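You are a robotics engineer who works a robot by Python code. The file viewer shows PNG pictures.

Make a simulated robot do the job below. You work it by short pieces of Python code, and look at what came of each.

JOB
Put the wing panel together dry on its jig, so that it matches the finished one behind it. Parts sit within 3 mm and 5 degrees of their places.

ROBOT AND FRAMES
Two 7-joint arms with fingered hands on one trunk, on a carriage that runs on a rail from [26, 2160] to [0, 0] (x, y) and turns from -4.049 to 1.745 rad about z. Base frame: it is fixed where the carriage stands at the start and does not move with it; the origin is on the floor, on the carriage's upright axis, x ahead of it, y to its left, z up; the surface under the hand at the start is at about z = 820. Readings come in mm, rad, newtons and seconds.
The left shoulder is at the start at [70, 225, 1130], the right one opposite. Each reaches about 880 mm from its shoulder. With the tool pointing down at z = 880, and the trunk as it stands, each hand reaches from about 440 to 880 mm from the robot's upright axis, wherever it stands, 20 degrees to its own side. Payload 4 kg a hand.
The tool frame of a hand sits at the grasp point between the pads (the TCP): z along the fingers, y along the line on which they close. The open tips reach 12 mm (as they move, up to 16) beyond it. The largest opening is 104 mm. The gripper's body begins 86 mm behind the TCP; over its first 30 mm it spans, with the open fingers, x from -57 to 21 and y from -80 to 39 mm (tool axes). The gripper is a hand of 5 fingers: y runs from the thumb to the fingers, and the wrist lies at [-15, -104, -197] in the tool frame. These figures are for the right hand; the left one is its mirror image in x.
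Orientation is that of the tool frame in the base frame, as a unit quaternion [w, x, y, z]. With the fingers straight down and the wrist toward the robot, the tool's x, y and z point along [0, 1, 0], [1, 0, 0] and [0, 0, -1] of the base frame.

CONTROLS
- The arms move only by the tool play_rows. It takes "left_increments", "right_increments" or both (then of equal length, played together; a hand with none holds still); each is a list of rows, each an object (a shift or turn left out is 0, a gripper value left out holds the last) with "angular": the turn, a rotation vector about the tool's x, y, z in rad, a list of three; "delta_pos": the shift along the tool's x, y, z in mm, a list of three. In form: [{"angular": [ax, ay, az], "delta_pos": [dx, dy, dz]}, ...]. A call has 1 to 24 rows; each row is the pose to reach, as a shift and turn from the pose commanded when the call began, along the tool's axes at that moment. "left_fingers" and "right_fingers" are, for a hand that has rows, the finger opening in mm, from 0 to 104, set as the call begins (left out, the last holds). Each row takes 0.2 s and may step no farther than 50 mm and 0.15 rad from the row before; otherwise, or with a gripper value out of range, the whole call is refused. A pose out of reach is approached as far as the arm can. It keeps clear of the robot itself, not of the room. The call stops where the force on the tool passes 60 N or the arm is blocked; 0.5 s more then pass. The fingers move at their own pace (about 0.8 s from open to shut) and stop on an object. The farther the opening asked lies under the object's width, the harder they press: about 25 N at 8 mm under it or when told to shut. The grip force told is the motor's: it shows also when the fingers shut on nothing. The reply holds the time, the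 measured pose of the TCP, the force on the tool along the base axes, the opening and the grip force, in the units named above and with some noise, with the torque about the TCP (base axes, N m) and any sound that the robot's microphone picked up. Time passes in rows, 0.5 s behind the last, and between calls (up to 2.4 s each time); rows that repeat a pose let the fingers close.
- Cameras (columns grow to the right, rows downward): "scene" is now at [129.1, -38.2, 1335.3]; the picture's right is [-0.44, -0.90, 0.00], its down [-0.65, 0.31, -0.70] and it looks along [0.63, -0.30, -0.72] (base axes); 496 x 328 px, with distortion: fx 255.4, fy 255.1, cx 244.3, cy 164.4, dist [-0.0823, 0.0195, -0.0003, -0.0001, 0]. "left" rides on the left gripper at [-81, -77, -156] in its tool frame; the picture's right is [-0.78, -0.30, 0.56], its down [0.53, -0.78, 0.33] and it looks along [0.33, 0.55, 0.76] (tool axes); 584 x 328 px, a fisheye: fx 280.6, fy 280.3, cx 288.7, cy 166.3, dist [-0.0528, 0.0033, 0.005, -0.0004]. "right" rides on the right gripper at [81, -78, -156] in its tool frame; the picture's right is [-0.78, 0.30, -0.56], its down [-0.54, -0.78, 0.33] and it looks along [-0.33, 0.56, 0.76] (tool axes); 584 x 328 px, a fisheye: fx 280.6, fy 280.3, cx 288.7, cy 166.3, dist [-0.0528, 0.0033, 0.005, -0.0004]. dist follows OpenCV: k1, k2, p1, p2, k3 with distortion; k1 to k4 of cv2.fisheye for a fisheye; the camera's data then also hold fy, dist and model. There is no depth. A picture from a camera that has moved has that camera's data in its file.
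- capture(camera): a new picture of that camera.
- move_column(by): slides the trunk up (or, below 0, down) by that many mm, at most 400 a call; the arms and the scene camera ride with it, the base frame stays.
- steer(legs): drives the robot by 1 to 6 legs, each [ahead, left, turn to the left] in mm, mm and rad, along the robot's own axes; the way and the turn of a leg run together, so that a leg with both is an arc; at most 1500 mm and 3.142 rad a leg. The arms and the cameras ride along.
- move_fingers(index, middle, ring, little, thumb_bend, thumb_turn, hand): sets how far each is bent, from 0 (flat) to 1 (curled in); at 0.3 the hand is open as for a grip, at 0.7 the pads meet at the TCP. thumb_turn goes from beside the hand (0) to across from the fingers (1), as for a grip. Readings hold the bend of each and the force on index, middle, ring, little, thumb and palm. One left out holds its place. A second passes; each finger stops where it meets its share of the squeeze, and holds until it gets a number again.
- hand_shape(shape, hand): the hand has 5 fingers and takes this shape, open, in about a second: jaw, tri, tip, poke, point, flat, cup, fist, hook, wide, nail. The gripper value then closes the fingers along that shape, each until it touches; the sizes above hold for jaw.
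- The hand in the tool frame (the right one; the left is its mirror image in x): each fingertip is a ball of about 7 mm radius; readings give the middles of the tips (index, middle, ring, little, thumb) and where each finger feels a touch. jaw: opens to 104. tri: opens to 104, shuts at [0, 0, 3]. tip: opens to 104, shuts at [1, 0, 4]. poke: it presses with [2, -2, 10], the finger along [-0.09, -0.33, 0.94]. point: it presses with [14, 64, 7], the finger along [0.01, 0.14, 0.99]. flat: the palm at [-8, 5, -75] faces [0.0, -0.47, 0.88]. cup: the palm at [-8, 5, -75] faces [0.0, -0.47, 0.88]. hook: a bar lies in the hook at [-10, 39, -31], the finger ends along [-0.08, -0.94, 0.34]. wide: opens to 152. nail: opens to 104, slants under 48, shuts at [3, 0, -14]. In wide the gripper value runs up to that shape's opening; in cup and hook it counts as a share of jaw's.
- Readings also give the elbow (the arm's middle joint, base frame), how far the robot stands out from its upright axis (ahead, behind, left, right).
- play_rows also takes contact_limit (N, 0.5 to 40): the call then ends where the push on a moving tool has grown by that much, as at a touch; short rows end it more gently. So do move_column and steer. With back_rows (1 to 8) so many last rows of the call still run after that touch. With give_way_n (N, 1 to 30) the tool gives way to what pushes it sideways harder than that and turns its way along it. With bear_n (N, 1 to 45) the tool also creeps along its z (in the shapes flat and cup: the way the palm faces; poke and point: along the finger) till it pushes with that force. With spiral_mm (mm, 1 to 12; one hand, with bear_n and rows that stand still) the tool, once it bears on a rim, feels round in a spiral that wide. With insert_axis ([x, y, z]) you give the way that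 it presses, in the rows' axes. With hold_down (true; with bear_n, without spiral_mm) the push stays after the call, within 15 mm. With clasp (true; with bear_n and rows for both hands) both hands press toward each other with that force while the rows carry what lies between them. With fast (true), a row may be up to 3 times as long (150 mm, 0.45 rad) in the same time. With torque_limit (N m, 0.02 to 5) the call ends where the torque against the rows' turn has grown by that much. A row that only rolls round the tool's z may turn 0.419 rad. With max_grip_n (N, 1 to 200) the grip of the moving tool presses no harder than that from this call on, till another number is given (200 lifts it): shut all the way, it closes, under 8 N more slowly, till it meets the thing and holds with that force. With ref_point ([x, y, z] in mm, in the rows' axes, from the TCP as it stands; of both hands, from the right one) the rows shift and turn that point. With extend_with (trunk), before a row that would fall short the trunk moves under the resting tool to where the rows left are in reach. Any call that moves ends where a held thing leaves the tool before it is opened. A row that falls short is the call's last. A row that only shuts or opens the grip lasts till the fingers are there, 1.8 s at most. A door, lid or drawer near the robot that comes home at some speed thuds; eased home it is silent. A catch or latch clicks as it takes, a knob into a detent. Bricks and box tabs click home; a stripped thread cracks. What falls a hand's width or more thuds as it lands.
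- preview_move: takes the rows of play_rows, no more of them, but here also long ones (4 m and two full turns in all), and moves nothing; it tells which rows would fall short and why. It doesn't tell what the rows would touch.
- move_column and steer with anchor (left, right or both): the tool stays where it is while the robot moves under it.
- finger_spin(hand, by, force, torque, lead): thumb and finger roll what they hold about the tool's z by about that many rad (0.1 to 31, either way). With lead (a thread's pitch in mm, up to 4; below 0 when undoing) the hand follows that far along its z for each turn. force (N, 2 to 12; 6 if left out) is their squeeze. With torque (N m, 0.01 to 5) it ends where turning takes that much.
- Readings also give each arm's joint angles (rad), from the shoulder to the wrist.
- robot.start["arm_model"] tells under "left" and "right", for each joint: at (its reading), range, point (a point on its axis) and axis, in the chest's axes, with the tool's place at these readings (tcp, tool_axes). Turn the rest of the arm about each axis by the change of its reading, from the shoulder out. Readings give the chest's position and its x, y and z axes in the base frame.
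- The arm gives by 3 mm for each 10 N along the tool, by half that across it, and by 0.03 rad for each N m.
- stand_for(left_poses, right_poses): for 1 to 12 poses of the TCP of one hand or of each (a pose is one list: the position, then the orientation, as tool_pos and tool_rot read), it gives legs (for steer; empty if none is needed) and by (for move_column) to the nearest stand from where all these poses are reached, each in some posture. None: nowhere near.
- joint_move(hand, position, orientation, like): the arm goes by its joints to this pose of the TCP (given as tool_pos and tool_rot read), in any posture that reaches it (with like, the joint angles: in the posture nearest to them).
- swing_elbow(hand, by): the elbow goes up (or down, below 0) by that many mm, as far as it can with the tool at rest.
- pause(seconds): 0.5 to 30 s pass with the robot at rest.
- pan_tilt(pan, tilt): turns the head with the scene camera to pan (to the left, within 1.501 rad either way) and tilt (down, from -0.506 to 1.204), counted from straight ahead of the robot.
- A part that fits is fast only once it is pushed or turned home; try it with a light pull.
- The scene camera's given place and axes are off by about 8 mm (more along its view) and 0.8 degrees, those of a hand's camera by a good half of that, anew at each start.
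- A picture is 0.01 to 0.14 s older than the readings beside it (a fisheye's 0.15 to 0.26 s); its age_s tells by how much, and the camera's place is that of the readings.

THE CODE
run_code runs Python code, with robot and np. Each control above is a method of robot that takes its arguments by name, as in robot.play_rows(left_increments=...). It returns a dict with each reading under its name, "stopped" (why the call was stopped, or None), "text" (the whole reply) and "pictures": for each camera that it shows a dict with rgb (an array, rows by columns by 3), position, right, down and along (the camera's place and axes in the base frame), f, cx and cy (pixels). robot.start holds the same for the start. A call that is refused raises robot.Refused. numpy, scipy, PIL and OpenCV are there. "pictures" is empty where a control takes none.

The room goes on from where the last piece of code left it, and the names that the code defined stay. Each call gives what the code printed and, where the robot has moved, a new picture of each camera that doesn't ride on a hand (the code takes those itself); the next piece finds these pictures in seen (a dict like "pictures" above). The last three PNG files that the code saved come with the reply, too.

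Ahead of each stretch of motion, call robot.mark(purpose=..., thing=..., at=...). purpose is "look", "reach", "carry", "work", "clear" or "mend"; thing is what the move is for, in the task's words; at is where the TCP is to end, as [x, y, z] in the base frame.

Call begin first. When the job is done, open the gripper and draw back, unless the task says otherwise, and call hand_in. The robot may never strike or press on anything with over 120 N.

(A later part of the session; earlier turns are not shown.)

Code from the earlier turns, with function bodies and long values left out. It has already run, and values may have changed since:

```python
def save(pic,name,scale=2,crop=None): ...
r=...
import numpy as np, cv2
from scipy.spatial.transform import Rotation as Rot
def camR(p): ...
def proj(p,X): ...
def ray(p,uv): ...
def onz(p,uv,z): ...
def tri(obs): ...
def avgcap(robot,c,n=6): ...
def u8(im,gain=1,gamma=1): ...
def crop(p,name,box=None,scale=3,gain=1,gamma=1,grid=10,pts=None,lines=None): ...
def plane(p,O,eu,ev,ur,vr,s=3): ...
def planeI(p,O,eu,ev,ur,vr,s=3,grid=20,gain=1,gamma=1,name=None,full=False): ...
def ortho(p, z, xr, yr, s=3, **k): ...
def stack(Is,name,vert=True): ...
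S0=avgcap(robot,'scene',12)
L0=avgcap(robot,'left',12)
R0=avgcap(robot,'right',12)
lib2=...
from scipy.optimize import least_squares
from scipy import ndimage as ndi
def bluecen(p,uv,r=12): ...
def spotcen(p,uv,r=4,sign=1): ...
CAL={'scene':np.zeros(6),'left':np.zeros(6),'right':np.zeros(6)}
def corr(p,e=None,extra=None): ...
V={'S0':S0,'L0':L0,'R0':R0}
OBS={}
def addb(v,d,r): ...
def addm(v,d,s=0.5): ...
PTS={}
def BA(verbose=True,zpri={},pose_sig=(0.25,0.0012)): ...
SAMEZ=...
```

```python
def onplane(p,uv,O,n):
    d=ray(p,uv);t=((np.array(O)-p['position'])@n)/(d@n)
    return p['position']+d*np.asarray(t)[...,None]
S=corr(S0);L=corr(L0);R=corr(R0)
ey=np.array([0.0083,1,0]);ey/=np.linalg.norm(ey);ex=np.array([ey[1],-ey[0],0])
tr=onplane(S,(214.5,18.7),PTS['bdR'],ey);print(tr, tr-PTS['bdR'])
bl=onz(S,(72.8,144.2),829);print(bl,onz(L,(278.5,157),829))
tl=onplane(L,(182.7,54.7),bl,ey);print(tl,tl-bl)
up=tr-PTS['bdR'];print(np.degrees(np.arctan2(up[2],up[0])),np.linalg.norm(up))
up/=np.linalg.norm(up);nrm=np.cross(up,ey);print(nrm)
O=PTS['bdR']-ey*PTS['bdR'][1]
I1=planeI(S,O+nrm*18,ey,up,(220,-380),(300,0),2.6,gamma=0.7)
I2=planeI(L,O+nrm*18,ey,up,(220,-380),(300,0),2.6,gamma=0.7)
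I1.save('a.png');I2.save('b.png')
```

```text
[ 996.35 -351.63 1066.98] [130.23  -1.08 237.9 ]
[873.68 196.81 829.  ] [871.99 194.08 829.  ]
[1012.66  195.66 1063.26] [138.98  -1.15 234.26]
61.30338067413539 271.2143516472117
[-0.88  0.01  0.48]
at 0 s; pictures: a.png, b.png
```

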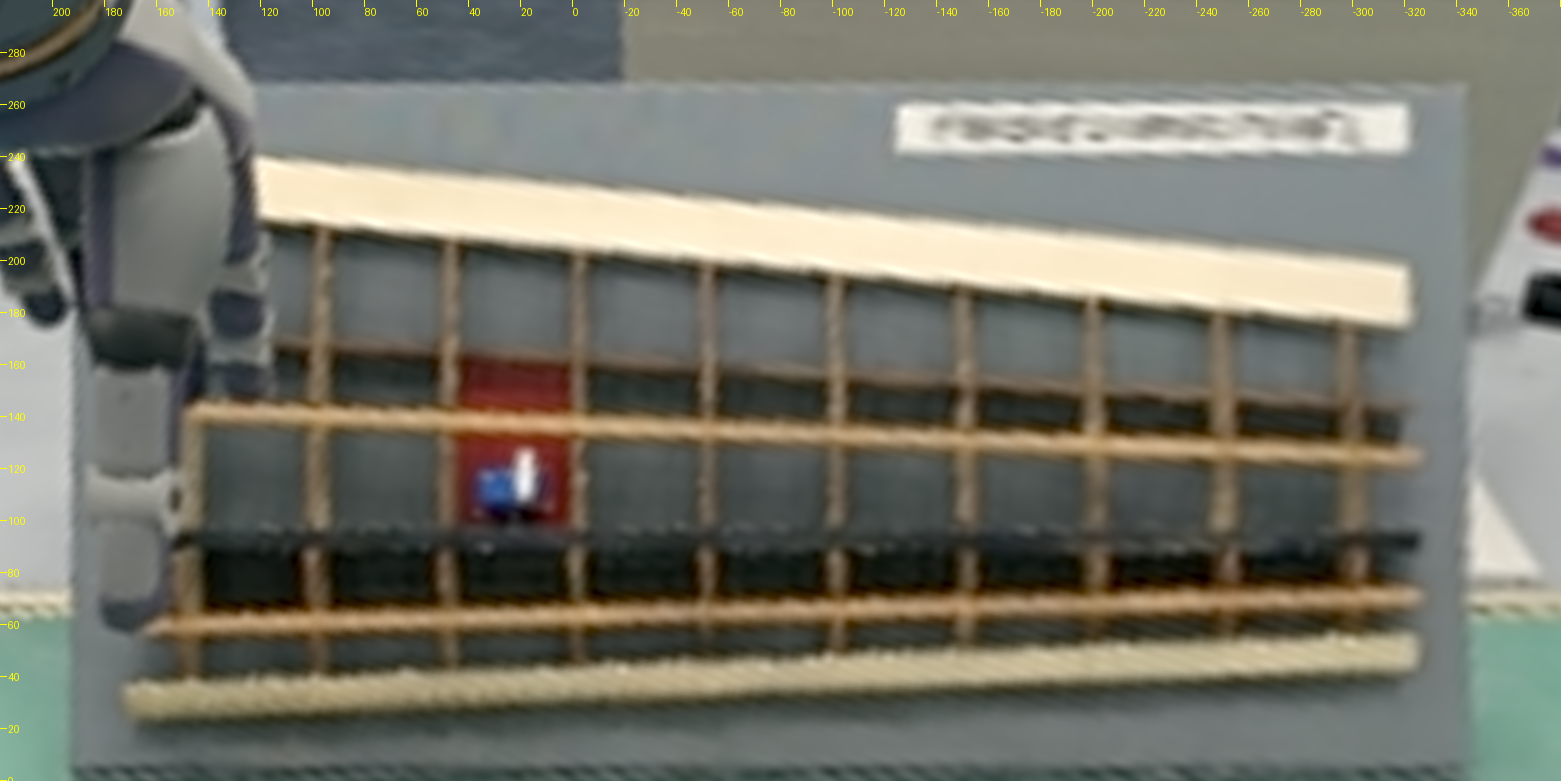

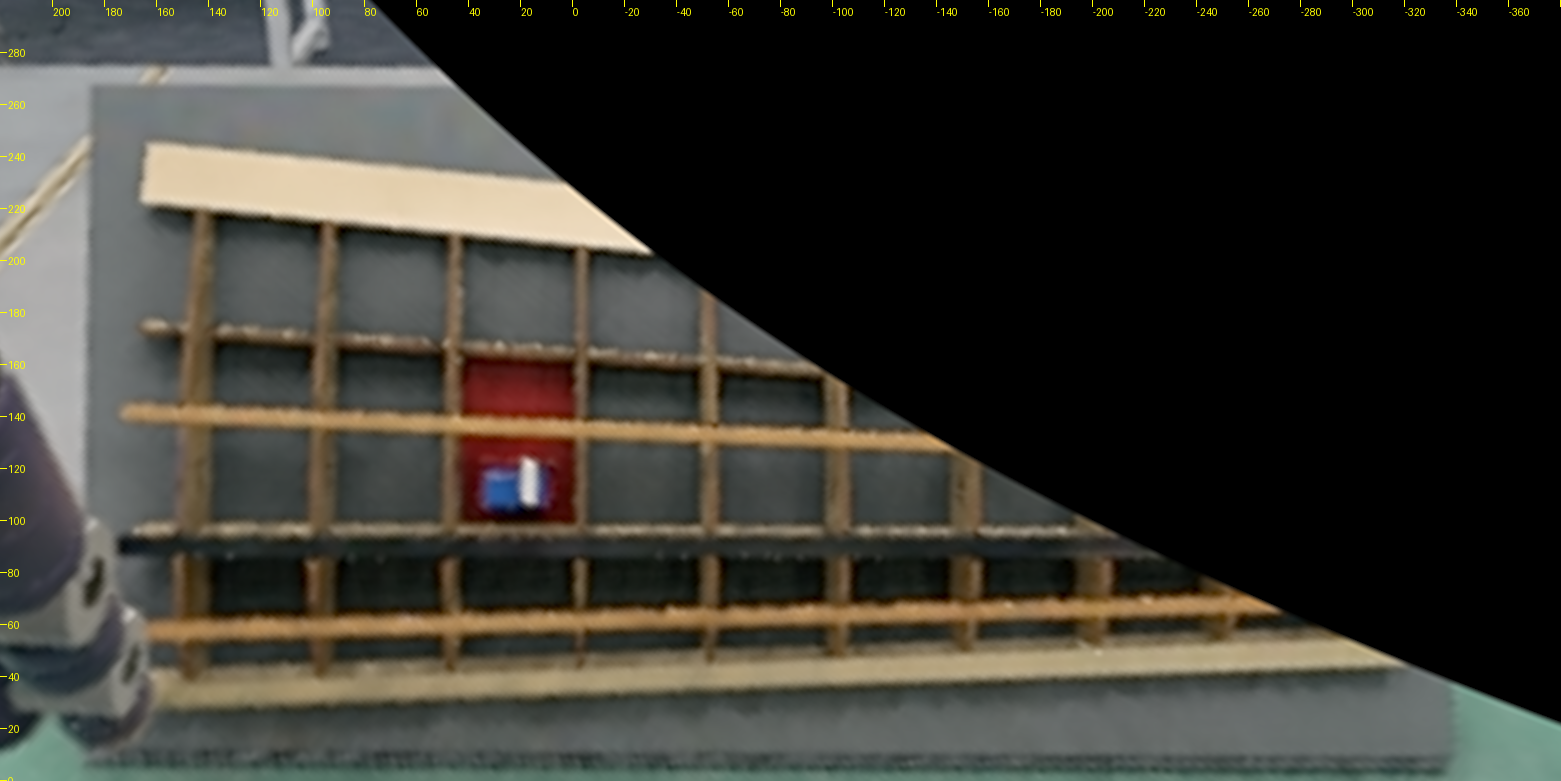

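```python
lib3=r'''
def q2R(q): return Rot.from_quat([q[1],q[2],q[3],q[0]]).as_matrix()
def R2q(R):
    q=Rot.from_matrix(R).as_quat();return [float(q[3]),float(q[0]),float(q[1]),float(q[2])]
RD=np.array([[0,1,0],[1,0,0],[0,0,-1.]]).T
def Rz(a): return Rot.from_rotvec([0,0,a]).as_matrix()
def Rx(a): return Rot.from_rotvec([a,0,0]).as_matrix()
def Ry(a): return Rot.from_rotvec([0,a,0]).as_matrix()
def rodr(a,t):
    K=np.array([[0,-a[2],a[1]],[a[2],0,-a[0]],[-a[1],a[0],0]]);return np.eye(3)+np.sin(t)*K+(1-np.cos(t))*K@K
def fk(h,q,full=False):
    m=AM[h];R=np.eye(3);t=np.zeros(3);P=[]
    for i in range(7):
        a=np.array(m['axis'][i]);a=a/np.linalg.norm(a);p=np.array(m['point'][i])
        P.append(R@p+t)
        Ri=rodr(a,q[i]-m['at'][i]);t=R@(p-Ri@p)+t;R=R@Ri
    T=R@np.array(m['tcp'])+t;Rt=R@np.array(m['tool_axes']).T
    return (T,Rt,P) if full else (T,Rt)
def ik(h,pos,R,chest=(0,0,1130),head=0,n=6,seed=0,q0=None):
    C=Rz(head);p=C.T@(np.array(pos)-np.array(chest));Rr=C.T@R
    rg=np.array(AM[h]['range']);mid=rg.mean(1);half=(rg[:,1]-rg[:,0])/2;rs=np.random.RandomState(seed);best=None
    def f(q):
        T,Rt=fk(h,q)
        return np.concatenate([(T-p)/2,Rot.from_matrix(Rt.T@Rr).as_rotvec()*100,0.5*((q-mid)/half)**6])
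    for i in range(n):
        s0=np.clip((np.array(q0 if q0 is not None else [0.5,0.6,0,1.5,0,-0.8,0])+rs.randn(7)*(0.7 if i else 0)),rg[:,0]+.01,rg[:,1]-.01)
        s=least_squares(f,s0,bounds=(rg[:,0],rg[:,1]),max_nfev=60)
        if best is None or s.cost<best.cost: best=s
    r=f(best.x);return best.x,np.linalg.norm(r[:6]),np.min(half-np.abs(best.x-mid))
'''
open('lib3.py','w').write(lib3);exec(lib3);AM=robot.start['arm_model']
for dz in [0,100,200]:
    print('dz',dz)
    for lab,h,pos,yaw in [('LE R','right',(380,-200,850),0),('LE L','left',(380,50,850),0),('TE R','right',(810,-200,850),0),('TE L','left',(810,50,850),0),
        ('rack10-','right',(460,-741,860),-1.57),('rack8+','right',(460,-673,860),1.57),('rack6+','right',(460,-605,860),1.57),('rack1-','right',(460,-435,860),-1.57),('jig10-','right',(460,-300,860),-1.57),('jig5-','right',(470,-50,860),-1.57),('jig2-','right',(470,100,860),-1.57),('jig1-','right',(470,150,860),-1.57),('jig1+','right',(470,150,860),1.57),('jig10+','right',(470,-300,860),1.57)]:
        q,e,m=ik(h,pos,Rz(yaw)@RD,(0,0,1130+dz),n=3)
        T,Rt,Pp=fk(h,q,True)
        print('  ',lab,q,round(e,2),'margin',round(m,2),'elbow',(Pp[3]+[0,0,1130+dz]).round())
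```

```text
dz 0
   LE R [ 0.26  0.76 -0.48  2.51  0.46 -1.78  0.88] 8.38 margin 0.0 elbow [ 153. -453.  891.]
   LE L [ 1.53  0.46 -1.88  2.41  0.72 -1.66  2.01] 0.02 margin 0.1 elbow [ 382.  360. 1112.]
   TE R [ 1.28  0.24 -0.99  0.62  0.8  -1.    0.34] 0.0 margin 0.58 elbow [ 394. -288. 1045.]
   TE L [ 1.43 -0.14 -1.47  0.22  1.14 -0.87  0.48] 0.04 margin 0.19 elbow [ 401.  159. 1085.]
   rack10- [ 1.04  0.3   1.15  1.23 -1.03 -1.25  0.26] 0.0 margin 0.7 elbow [ 350. -342.  975.]
   rack8+ [ 1.33  0.98 -0.75  0.12  1.36 -1.93 -2.39] 9.48 margin 0.08 elbow [ 270. -499. 1096.]
   rack6+ [ 1.42  1.2  -1.62  0.68  2.24 -1.74 -2.09] 0.0 margin 0.27 elbow [ 211. -534. 1107.]
   rack1- [ 0.56 -0.21  0.51  1.98 -1.04 -1.79  0.57] 0.0 margin 0.19 elbow [ 261. -163.  855.]
   jig10- [ 0.42 -0.34  0.14  2.03 -1.18 -1.98  0.8 ] 0.01 margin 0.03 elbow [ 219. -114.  845.]
   jig5- [ 0.22 -0.4  -0.5   1.86 -1.1  -2.01  1.43] 36.31 margin 0.0 elbow [154. -83. 832.]
   jig2- [ 0.34 -0.4  -0.75  1.62 -0.74 -2.01  1.89] 56.83 margin 0.0 elbow [187. -79. 845.]
   jig1- [ 1.51 -0.4  -1.73  0.99  1.47 -2.01  2.94] 7.29 margin 0.0 elbow [ 374.  -74. 1107.]
   jig1+ [ 1.27  0.16 -1.42  1.55  1.43 -1.03 -0.26] 0.0 margin 0.57 elbow [ 395. -261. 1034.]
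   jig10+ [ 0.89  1.17 -0.92  1.73  1.91 -1.33 -1.16] 0.0 margin 0.67 elbow [ 191. -532. 1047.]
dz 100
   LE R [-0.08  0.74 -0.5   2.41  0.13 -1.43  0.84] 0.0 margin 0.11 elbow [  68. -447.  972.]
   LE L [-0.13  0.01 -0.62  2.26 -0.41 -1.58  0.47] 0.0 margin 0.25 elbow [ 41. 218. 891.]
   TE R [ 1.26  0.06 -1.19  0.16  1.07 -0.68  0.15] 0.15 margin 0.13 elbow [ 397. -226. 1134.]
   TE L [ 1.24 -0.19 -0.89  0.12  0.52 -0.68  0.45] 7.48 margin 0.09 elbow [ 387.  146. 1135.]
   rack10- [ 0.81  0.32  1.11  1.1  -0.87 -1.15  0.45] 0.0 margin 0.72 elbow [ 306. -350. 1019.]
   rack8+ [ 1.13  0.95 -1.04  0.12  1.78 -1.73 -2.46] 15.21 margin 0.09 elbow [ 265. -492. 1148.]
   rack6+ [ 1.09  1.02 -1.31  0.4   2.12 -1.7  -2.27] 0.01 margin 0.3 elbow [ 244. -505. 1146.]
   rack1- [ 0.32 -0.13  0.44  1.86 -0.84 -1.7   0.86] 0.0 margin 0.27 elbow [ 194. -190.  915.]
   jig10- [ 0.23 -0.25  0.1   1.91 -0.97 -1.87  1.09] 0.0 margin 0.14 elbow [ 163. -144.  913.]
   jig5- [ 0.22 -0.4  -0.43  1.62 -0.99 -2.01  1.63] 15.57 margin 0.0 elbow [155. -85. 932.]
   jig2- [ 0.45 -0.4  -0.76  1.26 -0.49 -2.01  2.15] 34.53 margin 0.0 elbow [218. -79. 960.]
   jig1- [ 1.17 -0.4  -1.59  0.9   1.02 -2.01  2.86] 9.46 margin 0.0 elbow [ 351.  -74. 1110.]
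   jig1+ [ 1.03  0.13 -1.37  1.43  1.26 -1.   -0.41] 0.0 margin 0.53 elbow [ 363. -251. 1058.]
   jig10+ [ 0.6   1.05 -0.77  1.62  1.76 -1.27 -1.28] 0.0 margin 0.73 elbow [ 185. -513. 1088.]
dz 200
   LE R [-0.19  0.67 -0.55  2.15 -0.04 -1.14  0.85] 0.0 margin 0.36 elbow [  36. -427. 1058.]
   LE L [-0.13  0.2  -0.71  2.02 -0.37 -1.32  0.75] 0.0 margin 0.49 elbow [ 43. 279. 995.]
   TE R [ 1.09  0.03 -0.8   0.12  0.66 -0.46  0.15] 14.51 margin 0.09 elbow [ 378. -220. 1185.]
   TE L [ 1.09 -0.17 -1.06  0.12  0.53 -0.47  0.59] 22.13 margin 0.09 elbow [ 370.  150. 1186.]
   rack10- [ 0.7   0.38  1.09  0.83 -0.84 -0.96  0.67] 0.0 margin 0.78 elbow [ 276. -367. 1099.]
   rack8+ [ 0.89  0.84  0.11  0.12  0.79 -1.58 -2.53] 25.45 margin 0.09 elbow [ 257. -480. 1203.]
   rack6+ [ 0.92  0.82 -0.79  0.12  1.68 -1.6  -2.45] 8.93 margin 0.09 elbow [ 270. -465. 1195.]
   rack1- [ 0.17 -0.01  0.33  1.66 -0.67 -1.57  1.15] 0.0 margin 0.39 elbow [ 147. -227.  998.]
   jig10- [ 0.12 -0.13  0.04  1.71 -0.8  -1.73  1.37] 0.0 margin 0.27 elbow [ 130. -180.  998.]
   jig5- [ 0.29 -0.33 -0.46  1.31 -0.76 -2.    1.91] 0.01 margin 0.01 elbow [ 179. -107. 1030.]
   jig2- [ 0.96 -0.4  -1.57  0.69  0.76 -1.89  2.73] 1.25 margin 0.0 elbow [ 319.  -74. 1154.]
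   jig1- [ 0.96 -0.4  -1.57  0.77  0.78 -1.84  2.79] 15.89 margin 0.0 elbow [ 320.  -74. 1155.]
   jig1+ [ 0.83  0.07 -1.32  1.21  1.18 -0.91 -0.62] 0.0 margin 0.47 elbow [ 325. -228. 1104.]
   jig10+ [ 0.48  0.9  -0.76  1.41  1.67 -1.2  -1.46] 0.0 margin 0.81 elbow [ 186. -483. 1140.]
at 0 s; pictures: none, as the robot has not moved
```

```python
lib4=r'''
from scipy.spatial.transform import Slerp
def meas(n=6):
    P={'left':[],'right':[]};Q={'left':[],'right':[]};F={'left':[],'right':[]};T={'left':[],'right':[]};G={'left':[],'right':[]}
    for i in range(n):
        r=robot.capture(camera='scene')
        for h in P:
            P[h].append(r[h+'_tool_pos']);Q[h].append(q2R(r[h+'_tool_rot']));F[h].append(r[h+'_ft_force']);T[h].append(r[h+'_fingertips']);G[h].append(r[h+'_finger_gap'])
    return {h:dict(p=np.mean(P[h],0),R=Rot.from_matrix(Q[h]).mean().as_matrix(),F=np.mean(F[h],0),tips=np.mean(T[h],0),gap=np.mean(G[h]),sd=np.std(P[h],0)) for h in P}
def tipsw(m): return m['p']+m['tips']@m['R'].T
def mkpath(start,way,speed=180,rspeed=0.6,rnd=25,n=None):
    # start,(p,R); way list of (p,R) ; returns dense arrays and cumulative time
    Ps=[np.array(start[0],float)]+[np.array(w[0],float) for w in way]
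    Rs=[start[1]]
    for w in way: Rs.append(w[1] if w[1] is not None else Rs[-1])
    return Ps,Rs
def plan(ways,speed=180,rspeed=0.6,n=None,ease=True,smooth=0.10):
    hs=list(ways);D={h:mkpath(CMD[h],ways[h]) for h in hs};K=len(D[hs[0]][0])
    seg=[max(max(np.linalg.norm(D[h][0][i+1]-D[h][0][i])/speed,np.linalg.norm(Rot.from_matrix(D[h][1][i].T@D[h][1][i+1]).as_rotvec())/rspeed) for h in hs)+1e-6 for i in range(K-1)]
    tk=np.concatenate([[0],np.cumsum(seg)]);T=tk[-1]
    if n is None: n=int(max(1,np.ceil(T/0.2+(1 if ease and T>0.15 else 0))))
    if ease and n>2:
        w=np.ones(n);w[0]=0.5;w[-1]=0.4
        if n>5: w[-2]=0.75;w[1]=0.85
    else: w=np.ones(n)
    ts=np.cumsum(w)/w.sum()*T;out={}
    for h in hs:
        Pk=np.array(D[h][0]);sl=Slerp(tk,Rot.from_matrix(D[h][1]));L=[]
        for t in ts:
            s=min(smooth,t,T-t);tt=np.clip(t+np.linspace(-s,s,7),0,T)
            p=np.array([np.interp(tt,tk,Pk[:,j]).mean() for j in range(3)])
            L.append((p,sl([min(t,T)]).as_matrix()[0]))
        out[h]=L
    return out
def torows(h,L):
    p0,R0_=CMD[h]
    return [dict(delta_pos=[float(v) for v in R0_.T@(p-p0)],angular=[float(v) for v in Rot.from_matrix(R0_.T@R).as_rotvec()]) for p,R in L]
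def brief(r,hs=('left','right')):
    if r['stopped']: print('STOPPED:',r['stopped'])
    for h in hs:
        print(h,'pos',np.array(r[h+'_tool_pos']),'F',np.array(r[h+'_ft_force']),'T',np.array(r[h+'_torque']),'gap',r[h+'_finger_gap'],'grip',r[h+'_grip_force'],'ff',r[h+'_finger forces'])
    known=('clock','left_','right_','trunk travel','robot x','stands out','chest','head pan','at ')
    for l in r['text'].split('\n'):
        if l.strip() and not l.startswith(known): print('  >',l)
OFF={}
def move(left=None,right=None,lf=None,rf=None,speed=180,rspeed=0.6,n=None,hold=0,preview=False,ease=True,smooth=0.10,quiet=False,**kw):
    ways={h:w for h,w in (('left',left),('right',right)) if w is not None}
    L=plan(ways,speed,rspeed,n,ease,smooth)
    for h in L: L[h]=L[h]+[L[h][-1]]*hold
    N=len(next(iter(L.values())));r=None
    for s in range(0,N,24):
        a={h+'_increments':torows(h,L[h][s:s+24]) for h in L}
        if preview:
            r=robot.preview_move(**a);print(r['text']);return r
        if s==0:
            if lf is not None: a['left_fingers']=float(lf)
            if rf is not None: a['right_fingers']=float(rf)
        r=getattr(robot,'play_rows')(**a,**kw)
        for h in L: CMD[h]=L[h][s:s+24][-1]
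        if r['stopped'] or any(k in kw for k in ('bear_n','give_way_n')):
            for h in L:
                CMD[h]=(np.array(r[h+'_tool_pos'])+OFF.get(h,0),CMD[h][1])
            if r['stopped']: break
    if not quiet: brief(r,list(L))
    global LAST;LAST=r
    return r
def shot(name,cam,n=6):
    acc=None;Ps=[];Rs=[];TP=[];TR=[];TT=[]
    for i in range(n):
        r=robot.capture(camera=cam);p=r['pictures'][cam]
        acc=p['rgb'].astype(np.float32) if acc is None else acc+p['rgb']
        Ps.append(p['position']);Rs.append(camR(p))
        if cam!='scene': TP.append(r[cam+'_tool_pos']);TR.append(q2R(r[cam+'_tool_rot']));TT.append(r[cam+'_fingertips'])
    p=dict(p);p['rgb']=acc/n;p['position']=np.mean(Ps,0);p['cam']=cam
    p['right'],p['down'],p['along']=Rot.from_matrix(Rs).mean().as_matrix()
    if TP: p['tp']=np.mean(TP,0);p['tR']=Rot.from_matrix(TR).mean().as_matrix();p['tips']=np.mean(TT,0)
    p['possd']=np.std(Ps,0)
    V[name]=p;return p
'''
open('lib4.py','w').write(lib4);exec(lib4)
M=meas(20)
for h in M: print(h,M[h]['p'],M[h]['sd'],np.degrees(Rot.from_matrix(M[h]['R']@RD.T).as_rotvec()),M[h]['F'],M[h]['tips'])
p=shot('tmp','left',10);print(p['possd'],p['position'],p['tR'].T@(p['position']-p['tp']));del V['tmp']
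CMD={h:(M[h]['p'].copy(),RD.copy()) for h in M}
robot.mark(purpose='reach',thing='front web',at=[650,90,900])
for h in ['left','right']:
    r=robot.hand_shape(shape='tip',hand=h)
print(r['text'])
shot('L0t','left');shot('R0t','right')
crop(V['L0t'],'a.png',None,2.5,grid=20);crop(V['R0t'],'b.png',None,2.5,grid=20)
```

```text
Traceback (most recent call last):
  File "code10", line 82, in <module>
    M=meas(20)
KeyError: 'left_tool_pos'
at 0 s; pictures: none, as the robot has not moved
```

```python
r=robot.capture(camera='left');print(r.keys(),r['text'])
for i in range(4):
    p=robot.capture(camera='left')['pictures']['left'];print(p['position'],np.array2string(p['along'],precision=4),p['age_s'])
r=robot.preview_move(left_increments=[dict(delta_pos=[0,0,10])]);print(r.keys(),r['text'])
print([a for a in dir(robot) if not a.startswith('_')])
```

```text
dict_keys(['stopped', 'text', 'taken', 'pictures']) taken
[ 543.7   -1.1 1238.5] [ 0.5553  0.3348 -0.7613] 0.232
[ 543.7   -1.1 1238.5] [ 0.5553  0.3348 -0.7613] 0.232
[ 543.7   -1.1 1238.5] [ 0.5553  0.3348 -0.7613] 0.232
[ 543.7   -1.1 1238.5] [ 0.5553  0.3348 -0.7613] 0.232
dict_keys(['stopped', 'text', 'every row is in reach', 'left fingertips at the last pose, as now bent (base frame)', 'pictures']) every row is in reach
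left fingertips at the last pose, as now bent (base frame): [[678.0, 73.0, 1071.0], [679.0, 90.0, 1070.0], [680.0, 107.0, 1074.0], [677.0, 122.0, 1093.0], [561.0, 79.0, 1072.0]]
['Refused', 'start']
at 0 s; pictures: scene
```

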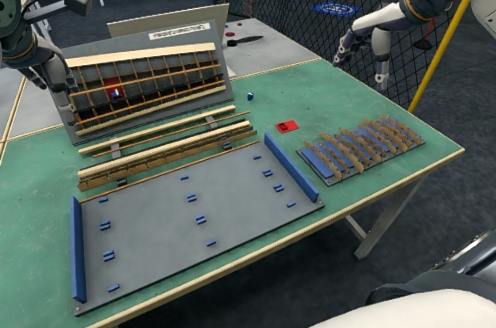

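```python
lib5=r'''
def meas(r=None):
    r=r or LAST
    return {h:dict(p=np.array(r[h+'_tool_pos']),R=q2R(r[h+'_tool_rot']),F=np.array(r[h+'_ft_force']),tips=np.array(r[h+'_fingertips']),gap=r[h+'_finger_gap']) for h in ('left','right')}
def shot(name,cam,n=6):
    p=avgcap(robot,cam,n);p['cam']=cam
    if cam!='scene':
        m=meas()[cam];p['tp']=m['p'];p['tR']=m['R'];p['tips']=m['tips']
    V[name]=p;return p
'''
open('lib5.py','w').write(lib5);exec(lib5)
LAST=robot.start;M=meas()
for v,h in (('L0','left'),('R0','right')):
    V[v]['tp']=M[h]['p'];V[v]['tR']=M[h]['R'];V[v]['tips']=M[h]['tips']
CMD={h:(M[h]['p'].copy(),RD.copy()) for h in M}
robot.mark(purpose='reach',thing='front web',at=[650,90,900])
for h in ['left','right']:
    LAST=robot.hand_shape(shape='tip',hand=h)
print(LAST['text'])
shot('L0t','left');shot('R0t','right')
for v in ['L0','L0t','R0','R0t']:
    p=V[v];print(v,p['position'],p['tp'],p['tR'].T@(p['position']-p['tp']),np.array2string(p['along'],precision=4))
crop(V['L0t'],'a.png',None,2.5,grid=20);crop(V['R0t'],'b.png',None,2.5,grid=20)
```

```text
clock: 1.8
left_tool_pos: [620.2, 79.3, 1083.4]
left_tool_rot: [-0.001, 0.707, 0.707, 0.001]
left_ft_force: [-0.1, 0.5, -0.6]
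left_torque: [0.0, 0.02, -0.03]
left_finger_gap: 104.0
left_grip_force: 0.0
left_shape: tip
left_bend: [0.3, 0.93, 0.95, 0.96, 0.3, 0.97]
left_finger forces: [0.0, 0.0, 0.0, 0.0, 0.1, 0.0]
left_fingertips: [[0.1, 58.3, 1.8], [9.9, -3.8, -47.2], [25.3, -7.1, -53.7], [36.7, -8.1, -60.7], [-0.4, -60.2, 1.3]]
left_joint angles: [1.253, 0.162, -0.592, 1.602, 0.494, -2.011, 0.661]
left_elbow: [395.6, 267.4, 1040.2]
right_tool_pos: [442.9, -440.4, 1093.2]
right_tool_rot: [0.0, 0.707, 0.707, 0.0]
right_ft_force: [0.0, 0.3, -0.4]
right_torque: [-0.02, 0.05, 0.01]
right_finger_gap: 103.1
right_grip_force: 0.0
right_shape: tip
right_bend: [0.31, 0.9, 0.92, 0.92, 0.3, 0.97]
right_finger forces: [0.0, 0.1, 0.0, 0.1, 0.0, 0.0]
right_fingertips: [[1.2, 58.0, 2.8], [-8.6, -3.5, -43.8], [-24.7, -6.9, -50.7], [-37.0, -8.8, -56.8], [-0.3, -58.4, 1.8]]
right_joint angles: [0.058, 1.517, 0.513, 2.009, 1.497, -1.522, 0.41]
right_elbow: [90.2, -564.2, 1125.2]
trunk travel left (down, up): [-625.0, 315.0]
robot x, y, heading: [-1.0, -3.7, 0.002]
stands out: [687.0, 228.0, 2382.0, 630.0]
chest position: [0.5, -0.9, 1130.3]
chest axes: [[1.0, 0.0, 0.0], [0.0, 1.0, 0.0], [0.0, 0.0, 1.0]]
head pan, tilt: [-0.452, 0.801]
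L0 [ 543.7   -1.1 1238.5] [ 620.3   79.3 1083.4] [ -79.96  -76.6  -155.33] [ 0.5553  0.3348 -0.7613]
L0t [ 543.6   -1.1 1238.5] [ 620.2   79.3 1083.4] [ -79.96  -76.6  -155.33] [ 0.5553  0.3348 -0.7613]
R0 [ 366.2 -359.5 1248.6] [ 443.  -440.4 1093.2] [  80.9  -76.8 -155.4] [ 0.5551 -0.3347 -0.7615]
R0t [ 366.1 -359.4 1248.6] [ 442.9 -440.4 1093.2] [  81.   -76.8 -155.4] [ 0.5552 -0.3349 -0.7613]
at 2 s; pictures: scene, a.png, b.png
```

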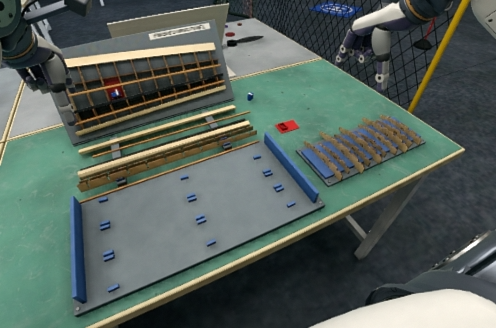

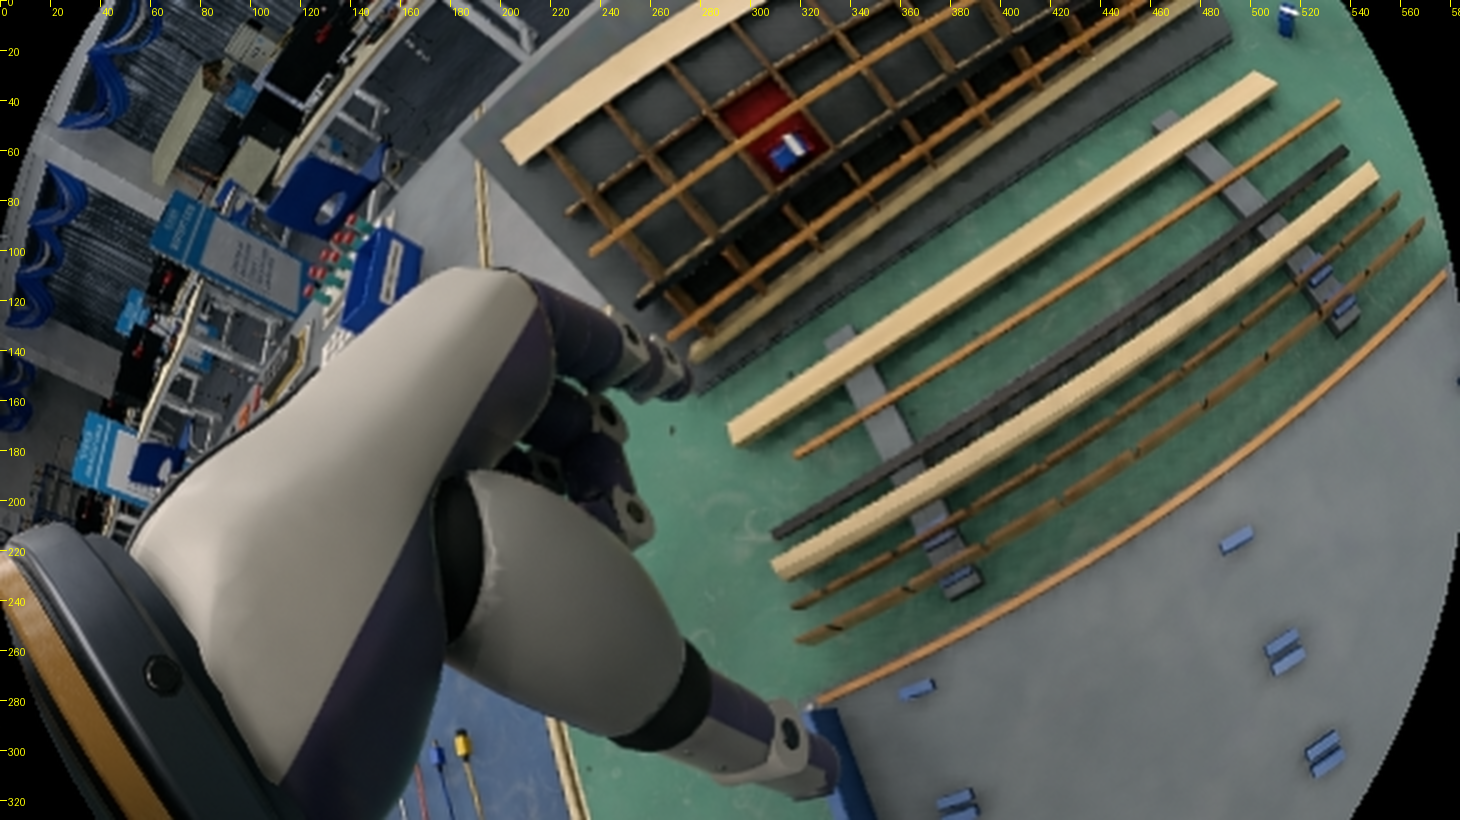

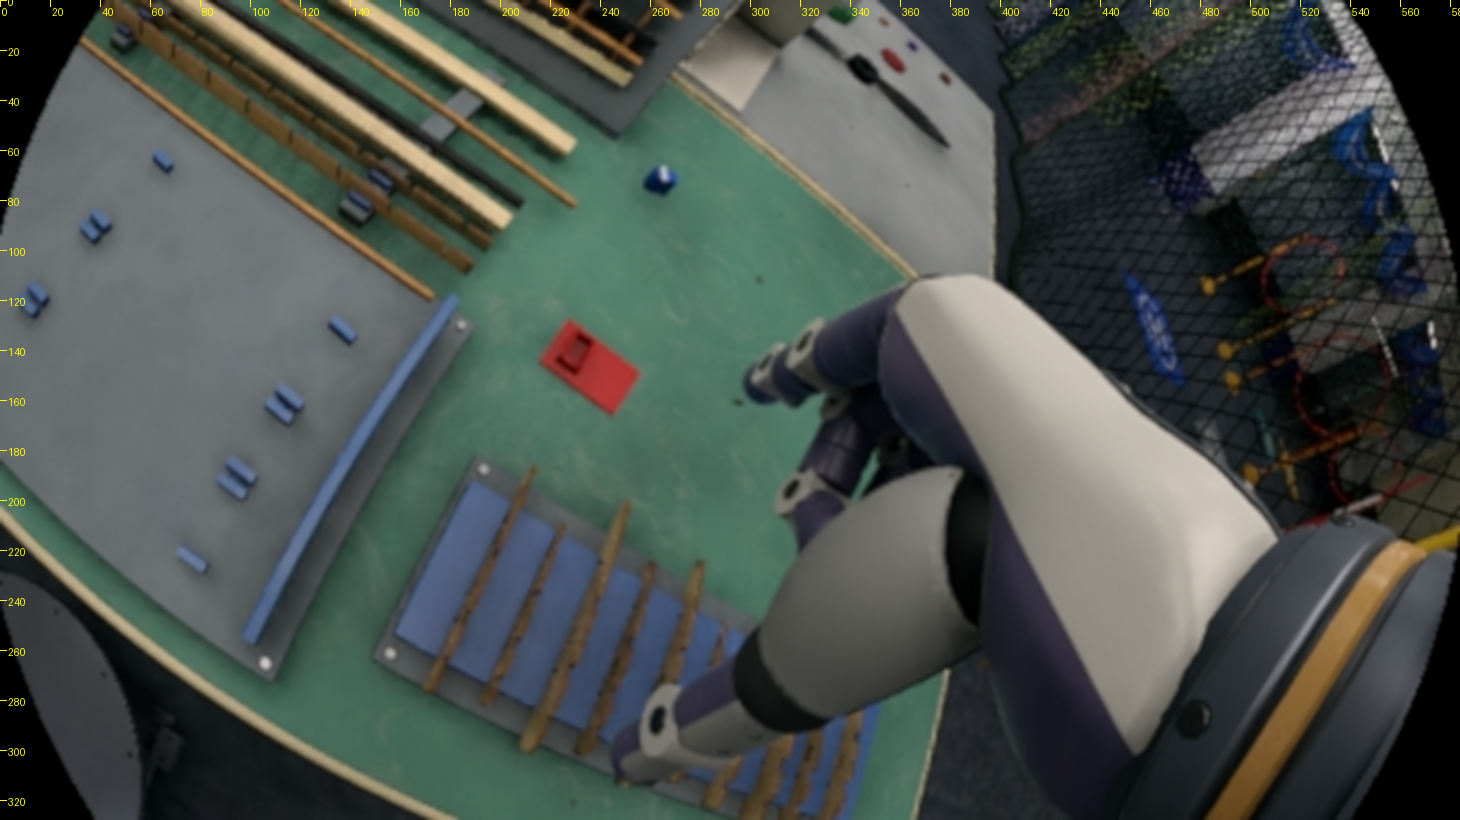

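```python
robot.mark(purpose='reach',thing='front web',at=[650,90,890])
LAST=robot.move_column(by=100);brief(LAST)
M=meas()
for h in CMD: CMD[h]=(CMD[h][0]+[0,0,100],CMD[h][1])
shot('L1','left');shot('R1','right');shot('S1','scene',10)
move(left=[([600,90,975],RD)],right=[([560,-230,975],RD)],lf=18,rf=18,speed=200)
shot('L2','left');shot('R2','right');shot('S2','scene',10)
print(LAST['chest position'],LAST['left_fingertips'],LAST['right_fingertips'],LAST['left_tool_rot'],LAST['right_tool_rot'])
crop(V['L2'],'a.png',None,2.7,grid=20);crop(V['R2'],'b.png',None,2.7,grid=20);crop(V['S1'],'c.png',(40,0,440,328),4,grid=20)
```

```text
left pos [ 620.9   79.8 1182.4] F [ 0.2 -0.3 -0.3] T [ 0.    0.03 -0.02] gap 104.0 grip 0.2 ff [0.0, 0.0, 0.0, 0.0, 0.0, 0.0]
right pos [ 443.2 -439.9 1191.9] F [0.1 0.2 0. ] T [ 0.02  0.   -0.01] gap 103.9 grip 0.0 ff [0.1, 0.1, 0.1, 0.1, 0.0, 0.0]
left pos [599.7  90.4 975.3] F [-0.4  0.5 -0.7] T [-0.02  0.04  0.01] gap 18.1 grip 0.0 ff [0.0, 0.0, 0.1, 0.0, 0.0, 0.0]
right pos [ 558.8 -230.2  974.7] F [ 0.4 -0.9  0.2] T [ 0.02 -0.03  0.03] gap 17.8 grip 0.1 ff [0.0, 0.0, 0.0, 0.0, 0.0, 0.2]
  > left joints allow a turn about the tool's z of: [3.491, -2.269]
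  > right joints allow a turn about the tool's z of: [0.873, -0.524]
[0.5, 0.5, 1229.1] [[0.5, 16.1, 3.7], [9.4, -2.5, -47.1], [25.4, -7.2, -54.7], [38.3, -8.1, -62.3], [0.9, -16.6, 3.5]] [[-0.5, 15.7, 3.4], [-8.9, -4.0, -46.3], [-24.5, -7.3, -55.3], [-36.3, -8.6, -62.0], [0.4, -17.5, 2.8]] [-0.001, 0.707, 0.707, 0.001] [0.0, 0.707, 0.707, 0.0]
at 6 s; pictures: scene, a.png, b.png, c.png
```

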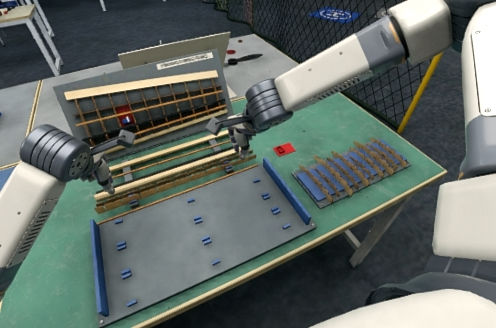

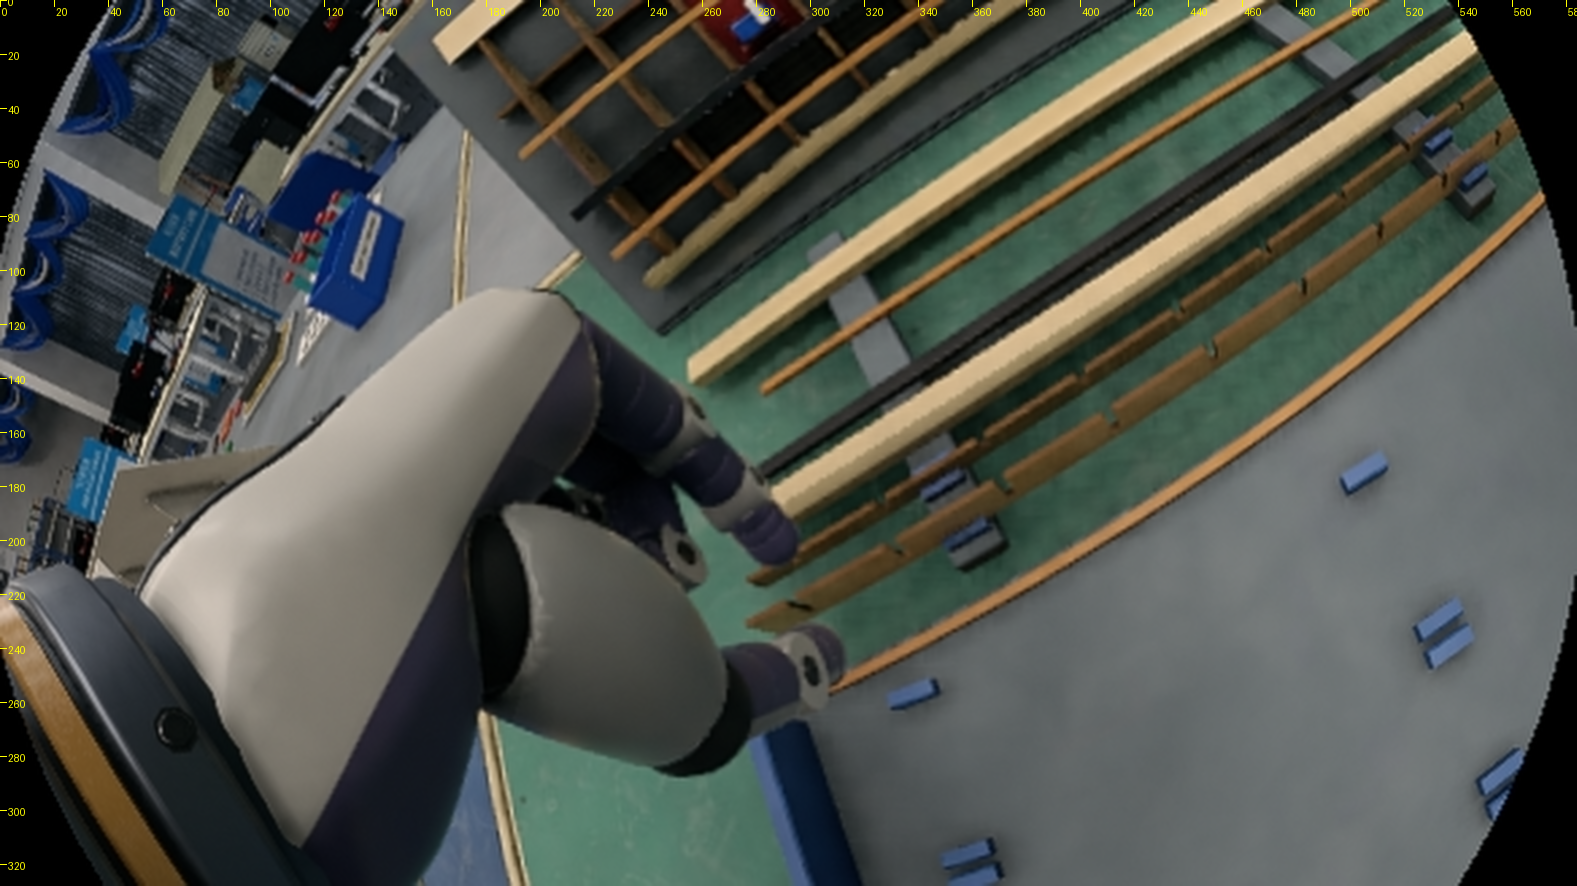

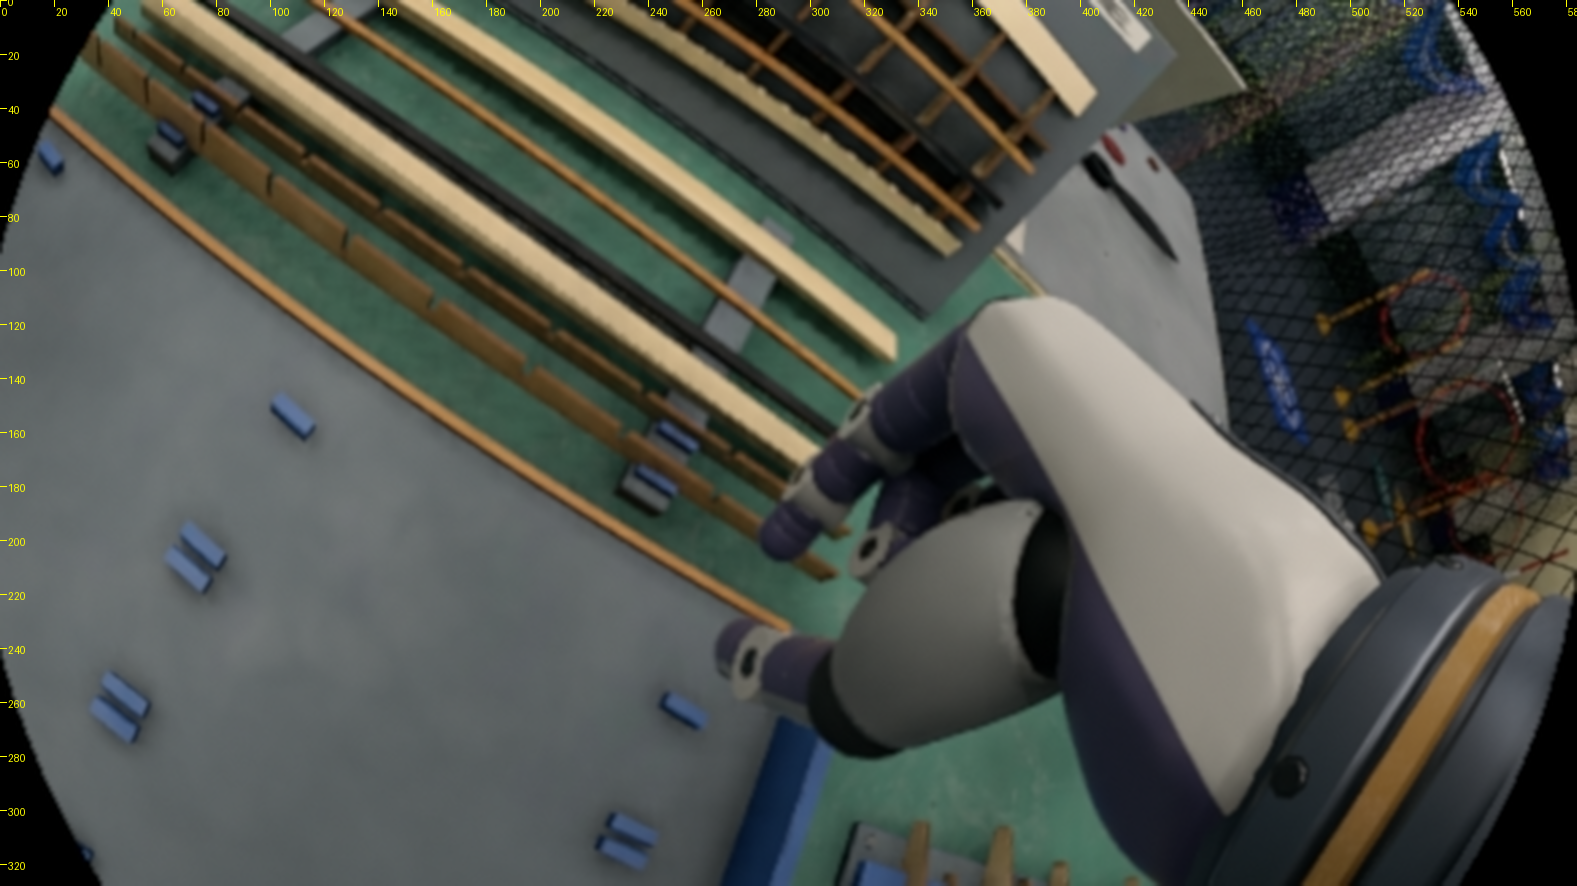

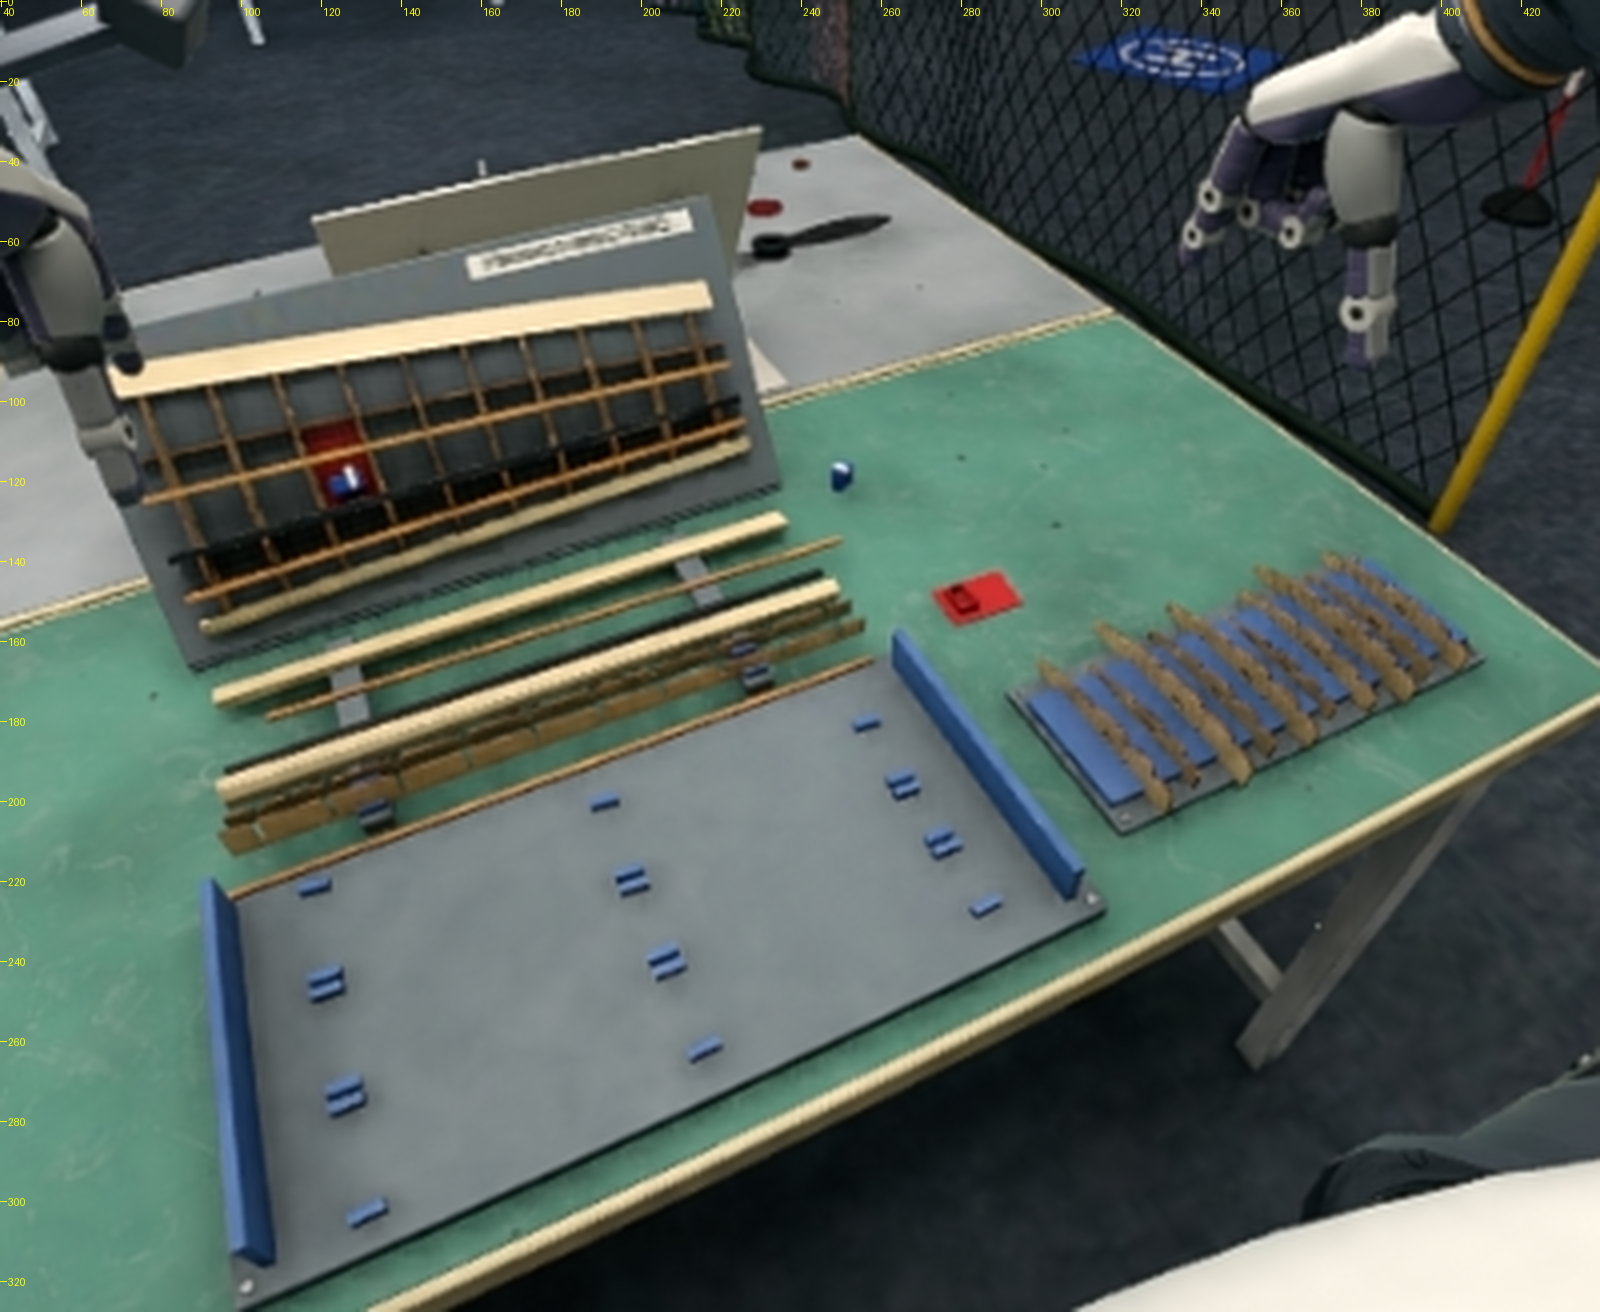

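```python
def circ(p,c,r,n=40):
    d=c-p['position'];D=np.linalg.norm(d);d=d/D;a=np.cross(d,[0,0,1.]);a/=np.linalg.norm(a);b=np.cross(d,a)
    t=np.linspace(0,2*np.pi,n);return proj(p,c+r*(np.cos(t)[:,None]*a+np.sin(t)[:,None]*b))
Is=[]
for v,tips in [('L2',[[0,16.2,3.6],[0,-16.6,3.3]]),('R2',[[0,16,3.5],[0,-16.8,3.1]]),('L0t',[[0,58.4,2.3],[0,-59.3,1.6]]),('R0t',[[0.5,58,2.8],[0,-58.4,1.8]])]:
    p=corr(V[v]);row=[]
    for t in tips:
        c=p['tp']+p['tR']@np.array(t);uv=proj(p,c);u,w=uv.round().astype(int)
        print(v,t,uv)
        w=min(w,328-22)
        row.append(crop(p,None,(u-22,w-22,u+22,w+22),9,gamma=0.7,lines=[circ(p,c,7)]))
    Is.append(stack(row,'t.png'))
stack(Is,'a.png',False)
import os;os.remove('t.png')
```

```text
L2 [0, 16.2, 3.6] [286.68 198.02]
L2 [0, -16.6, 3.3] [301.43 240.29]
R2 [0, 16, 3.5] [289.21 199.46]
R2 [0, -16.8, 3.1] [274.99 240.65]
L0t [0, 58.4, 2.3] [270.13 151.72]
L0t [0, -59.3, 1.6] [323.24 303.02]
R0t [0.5, 58, 2.8] [304.24 153.93]
R0t [0, -58.4, 1.8] [254.29 298.3 ]
at 6 s; pictures: a.png
```

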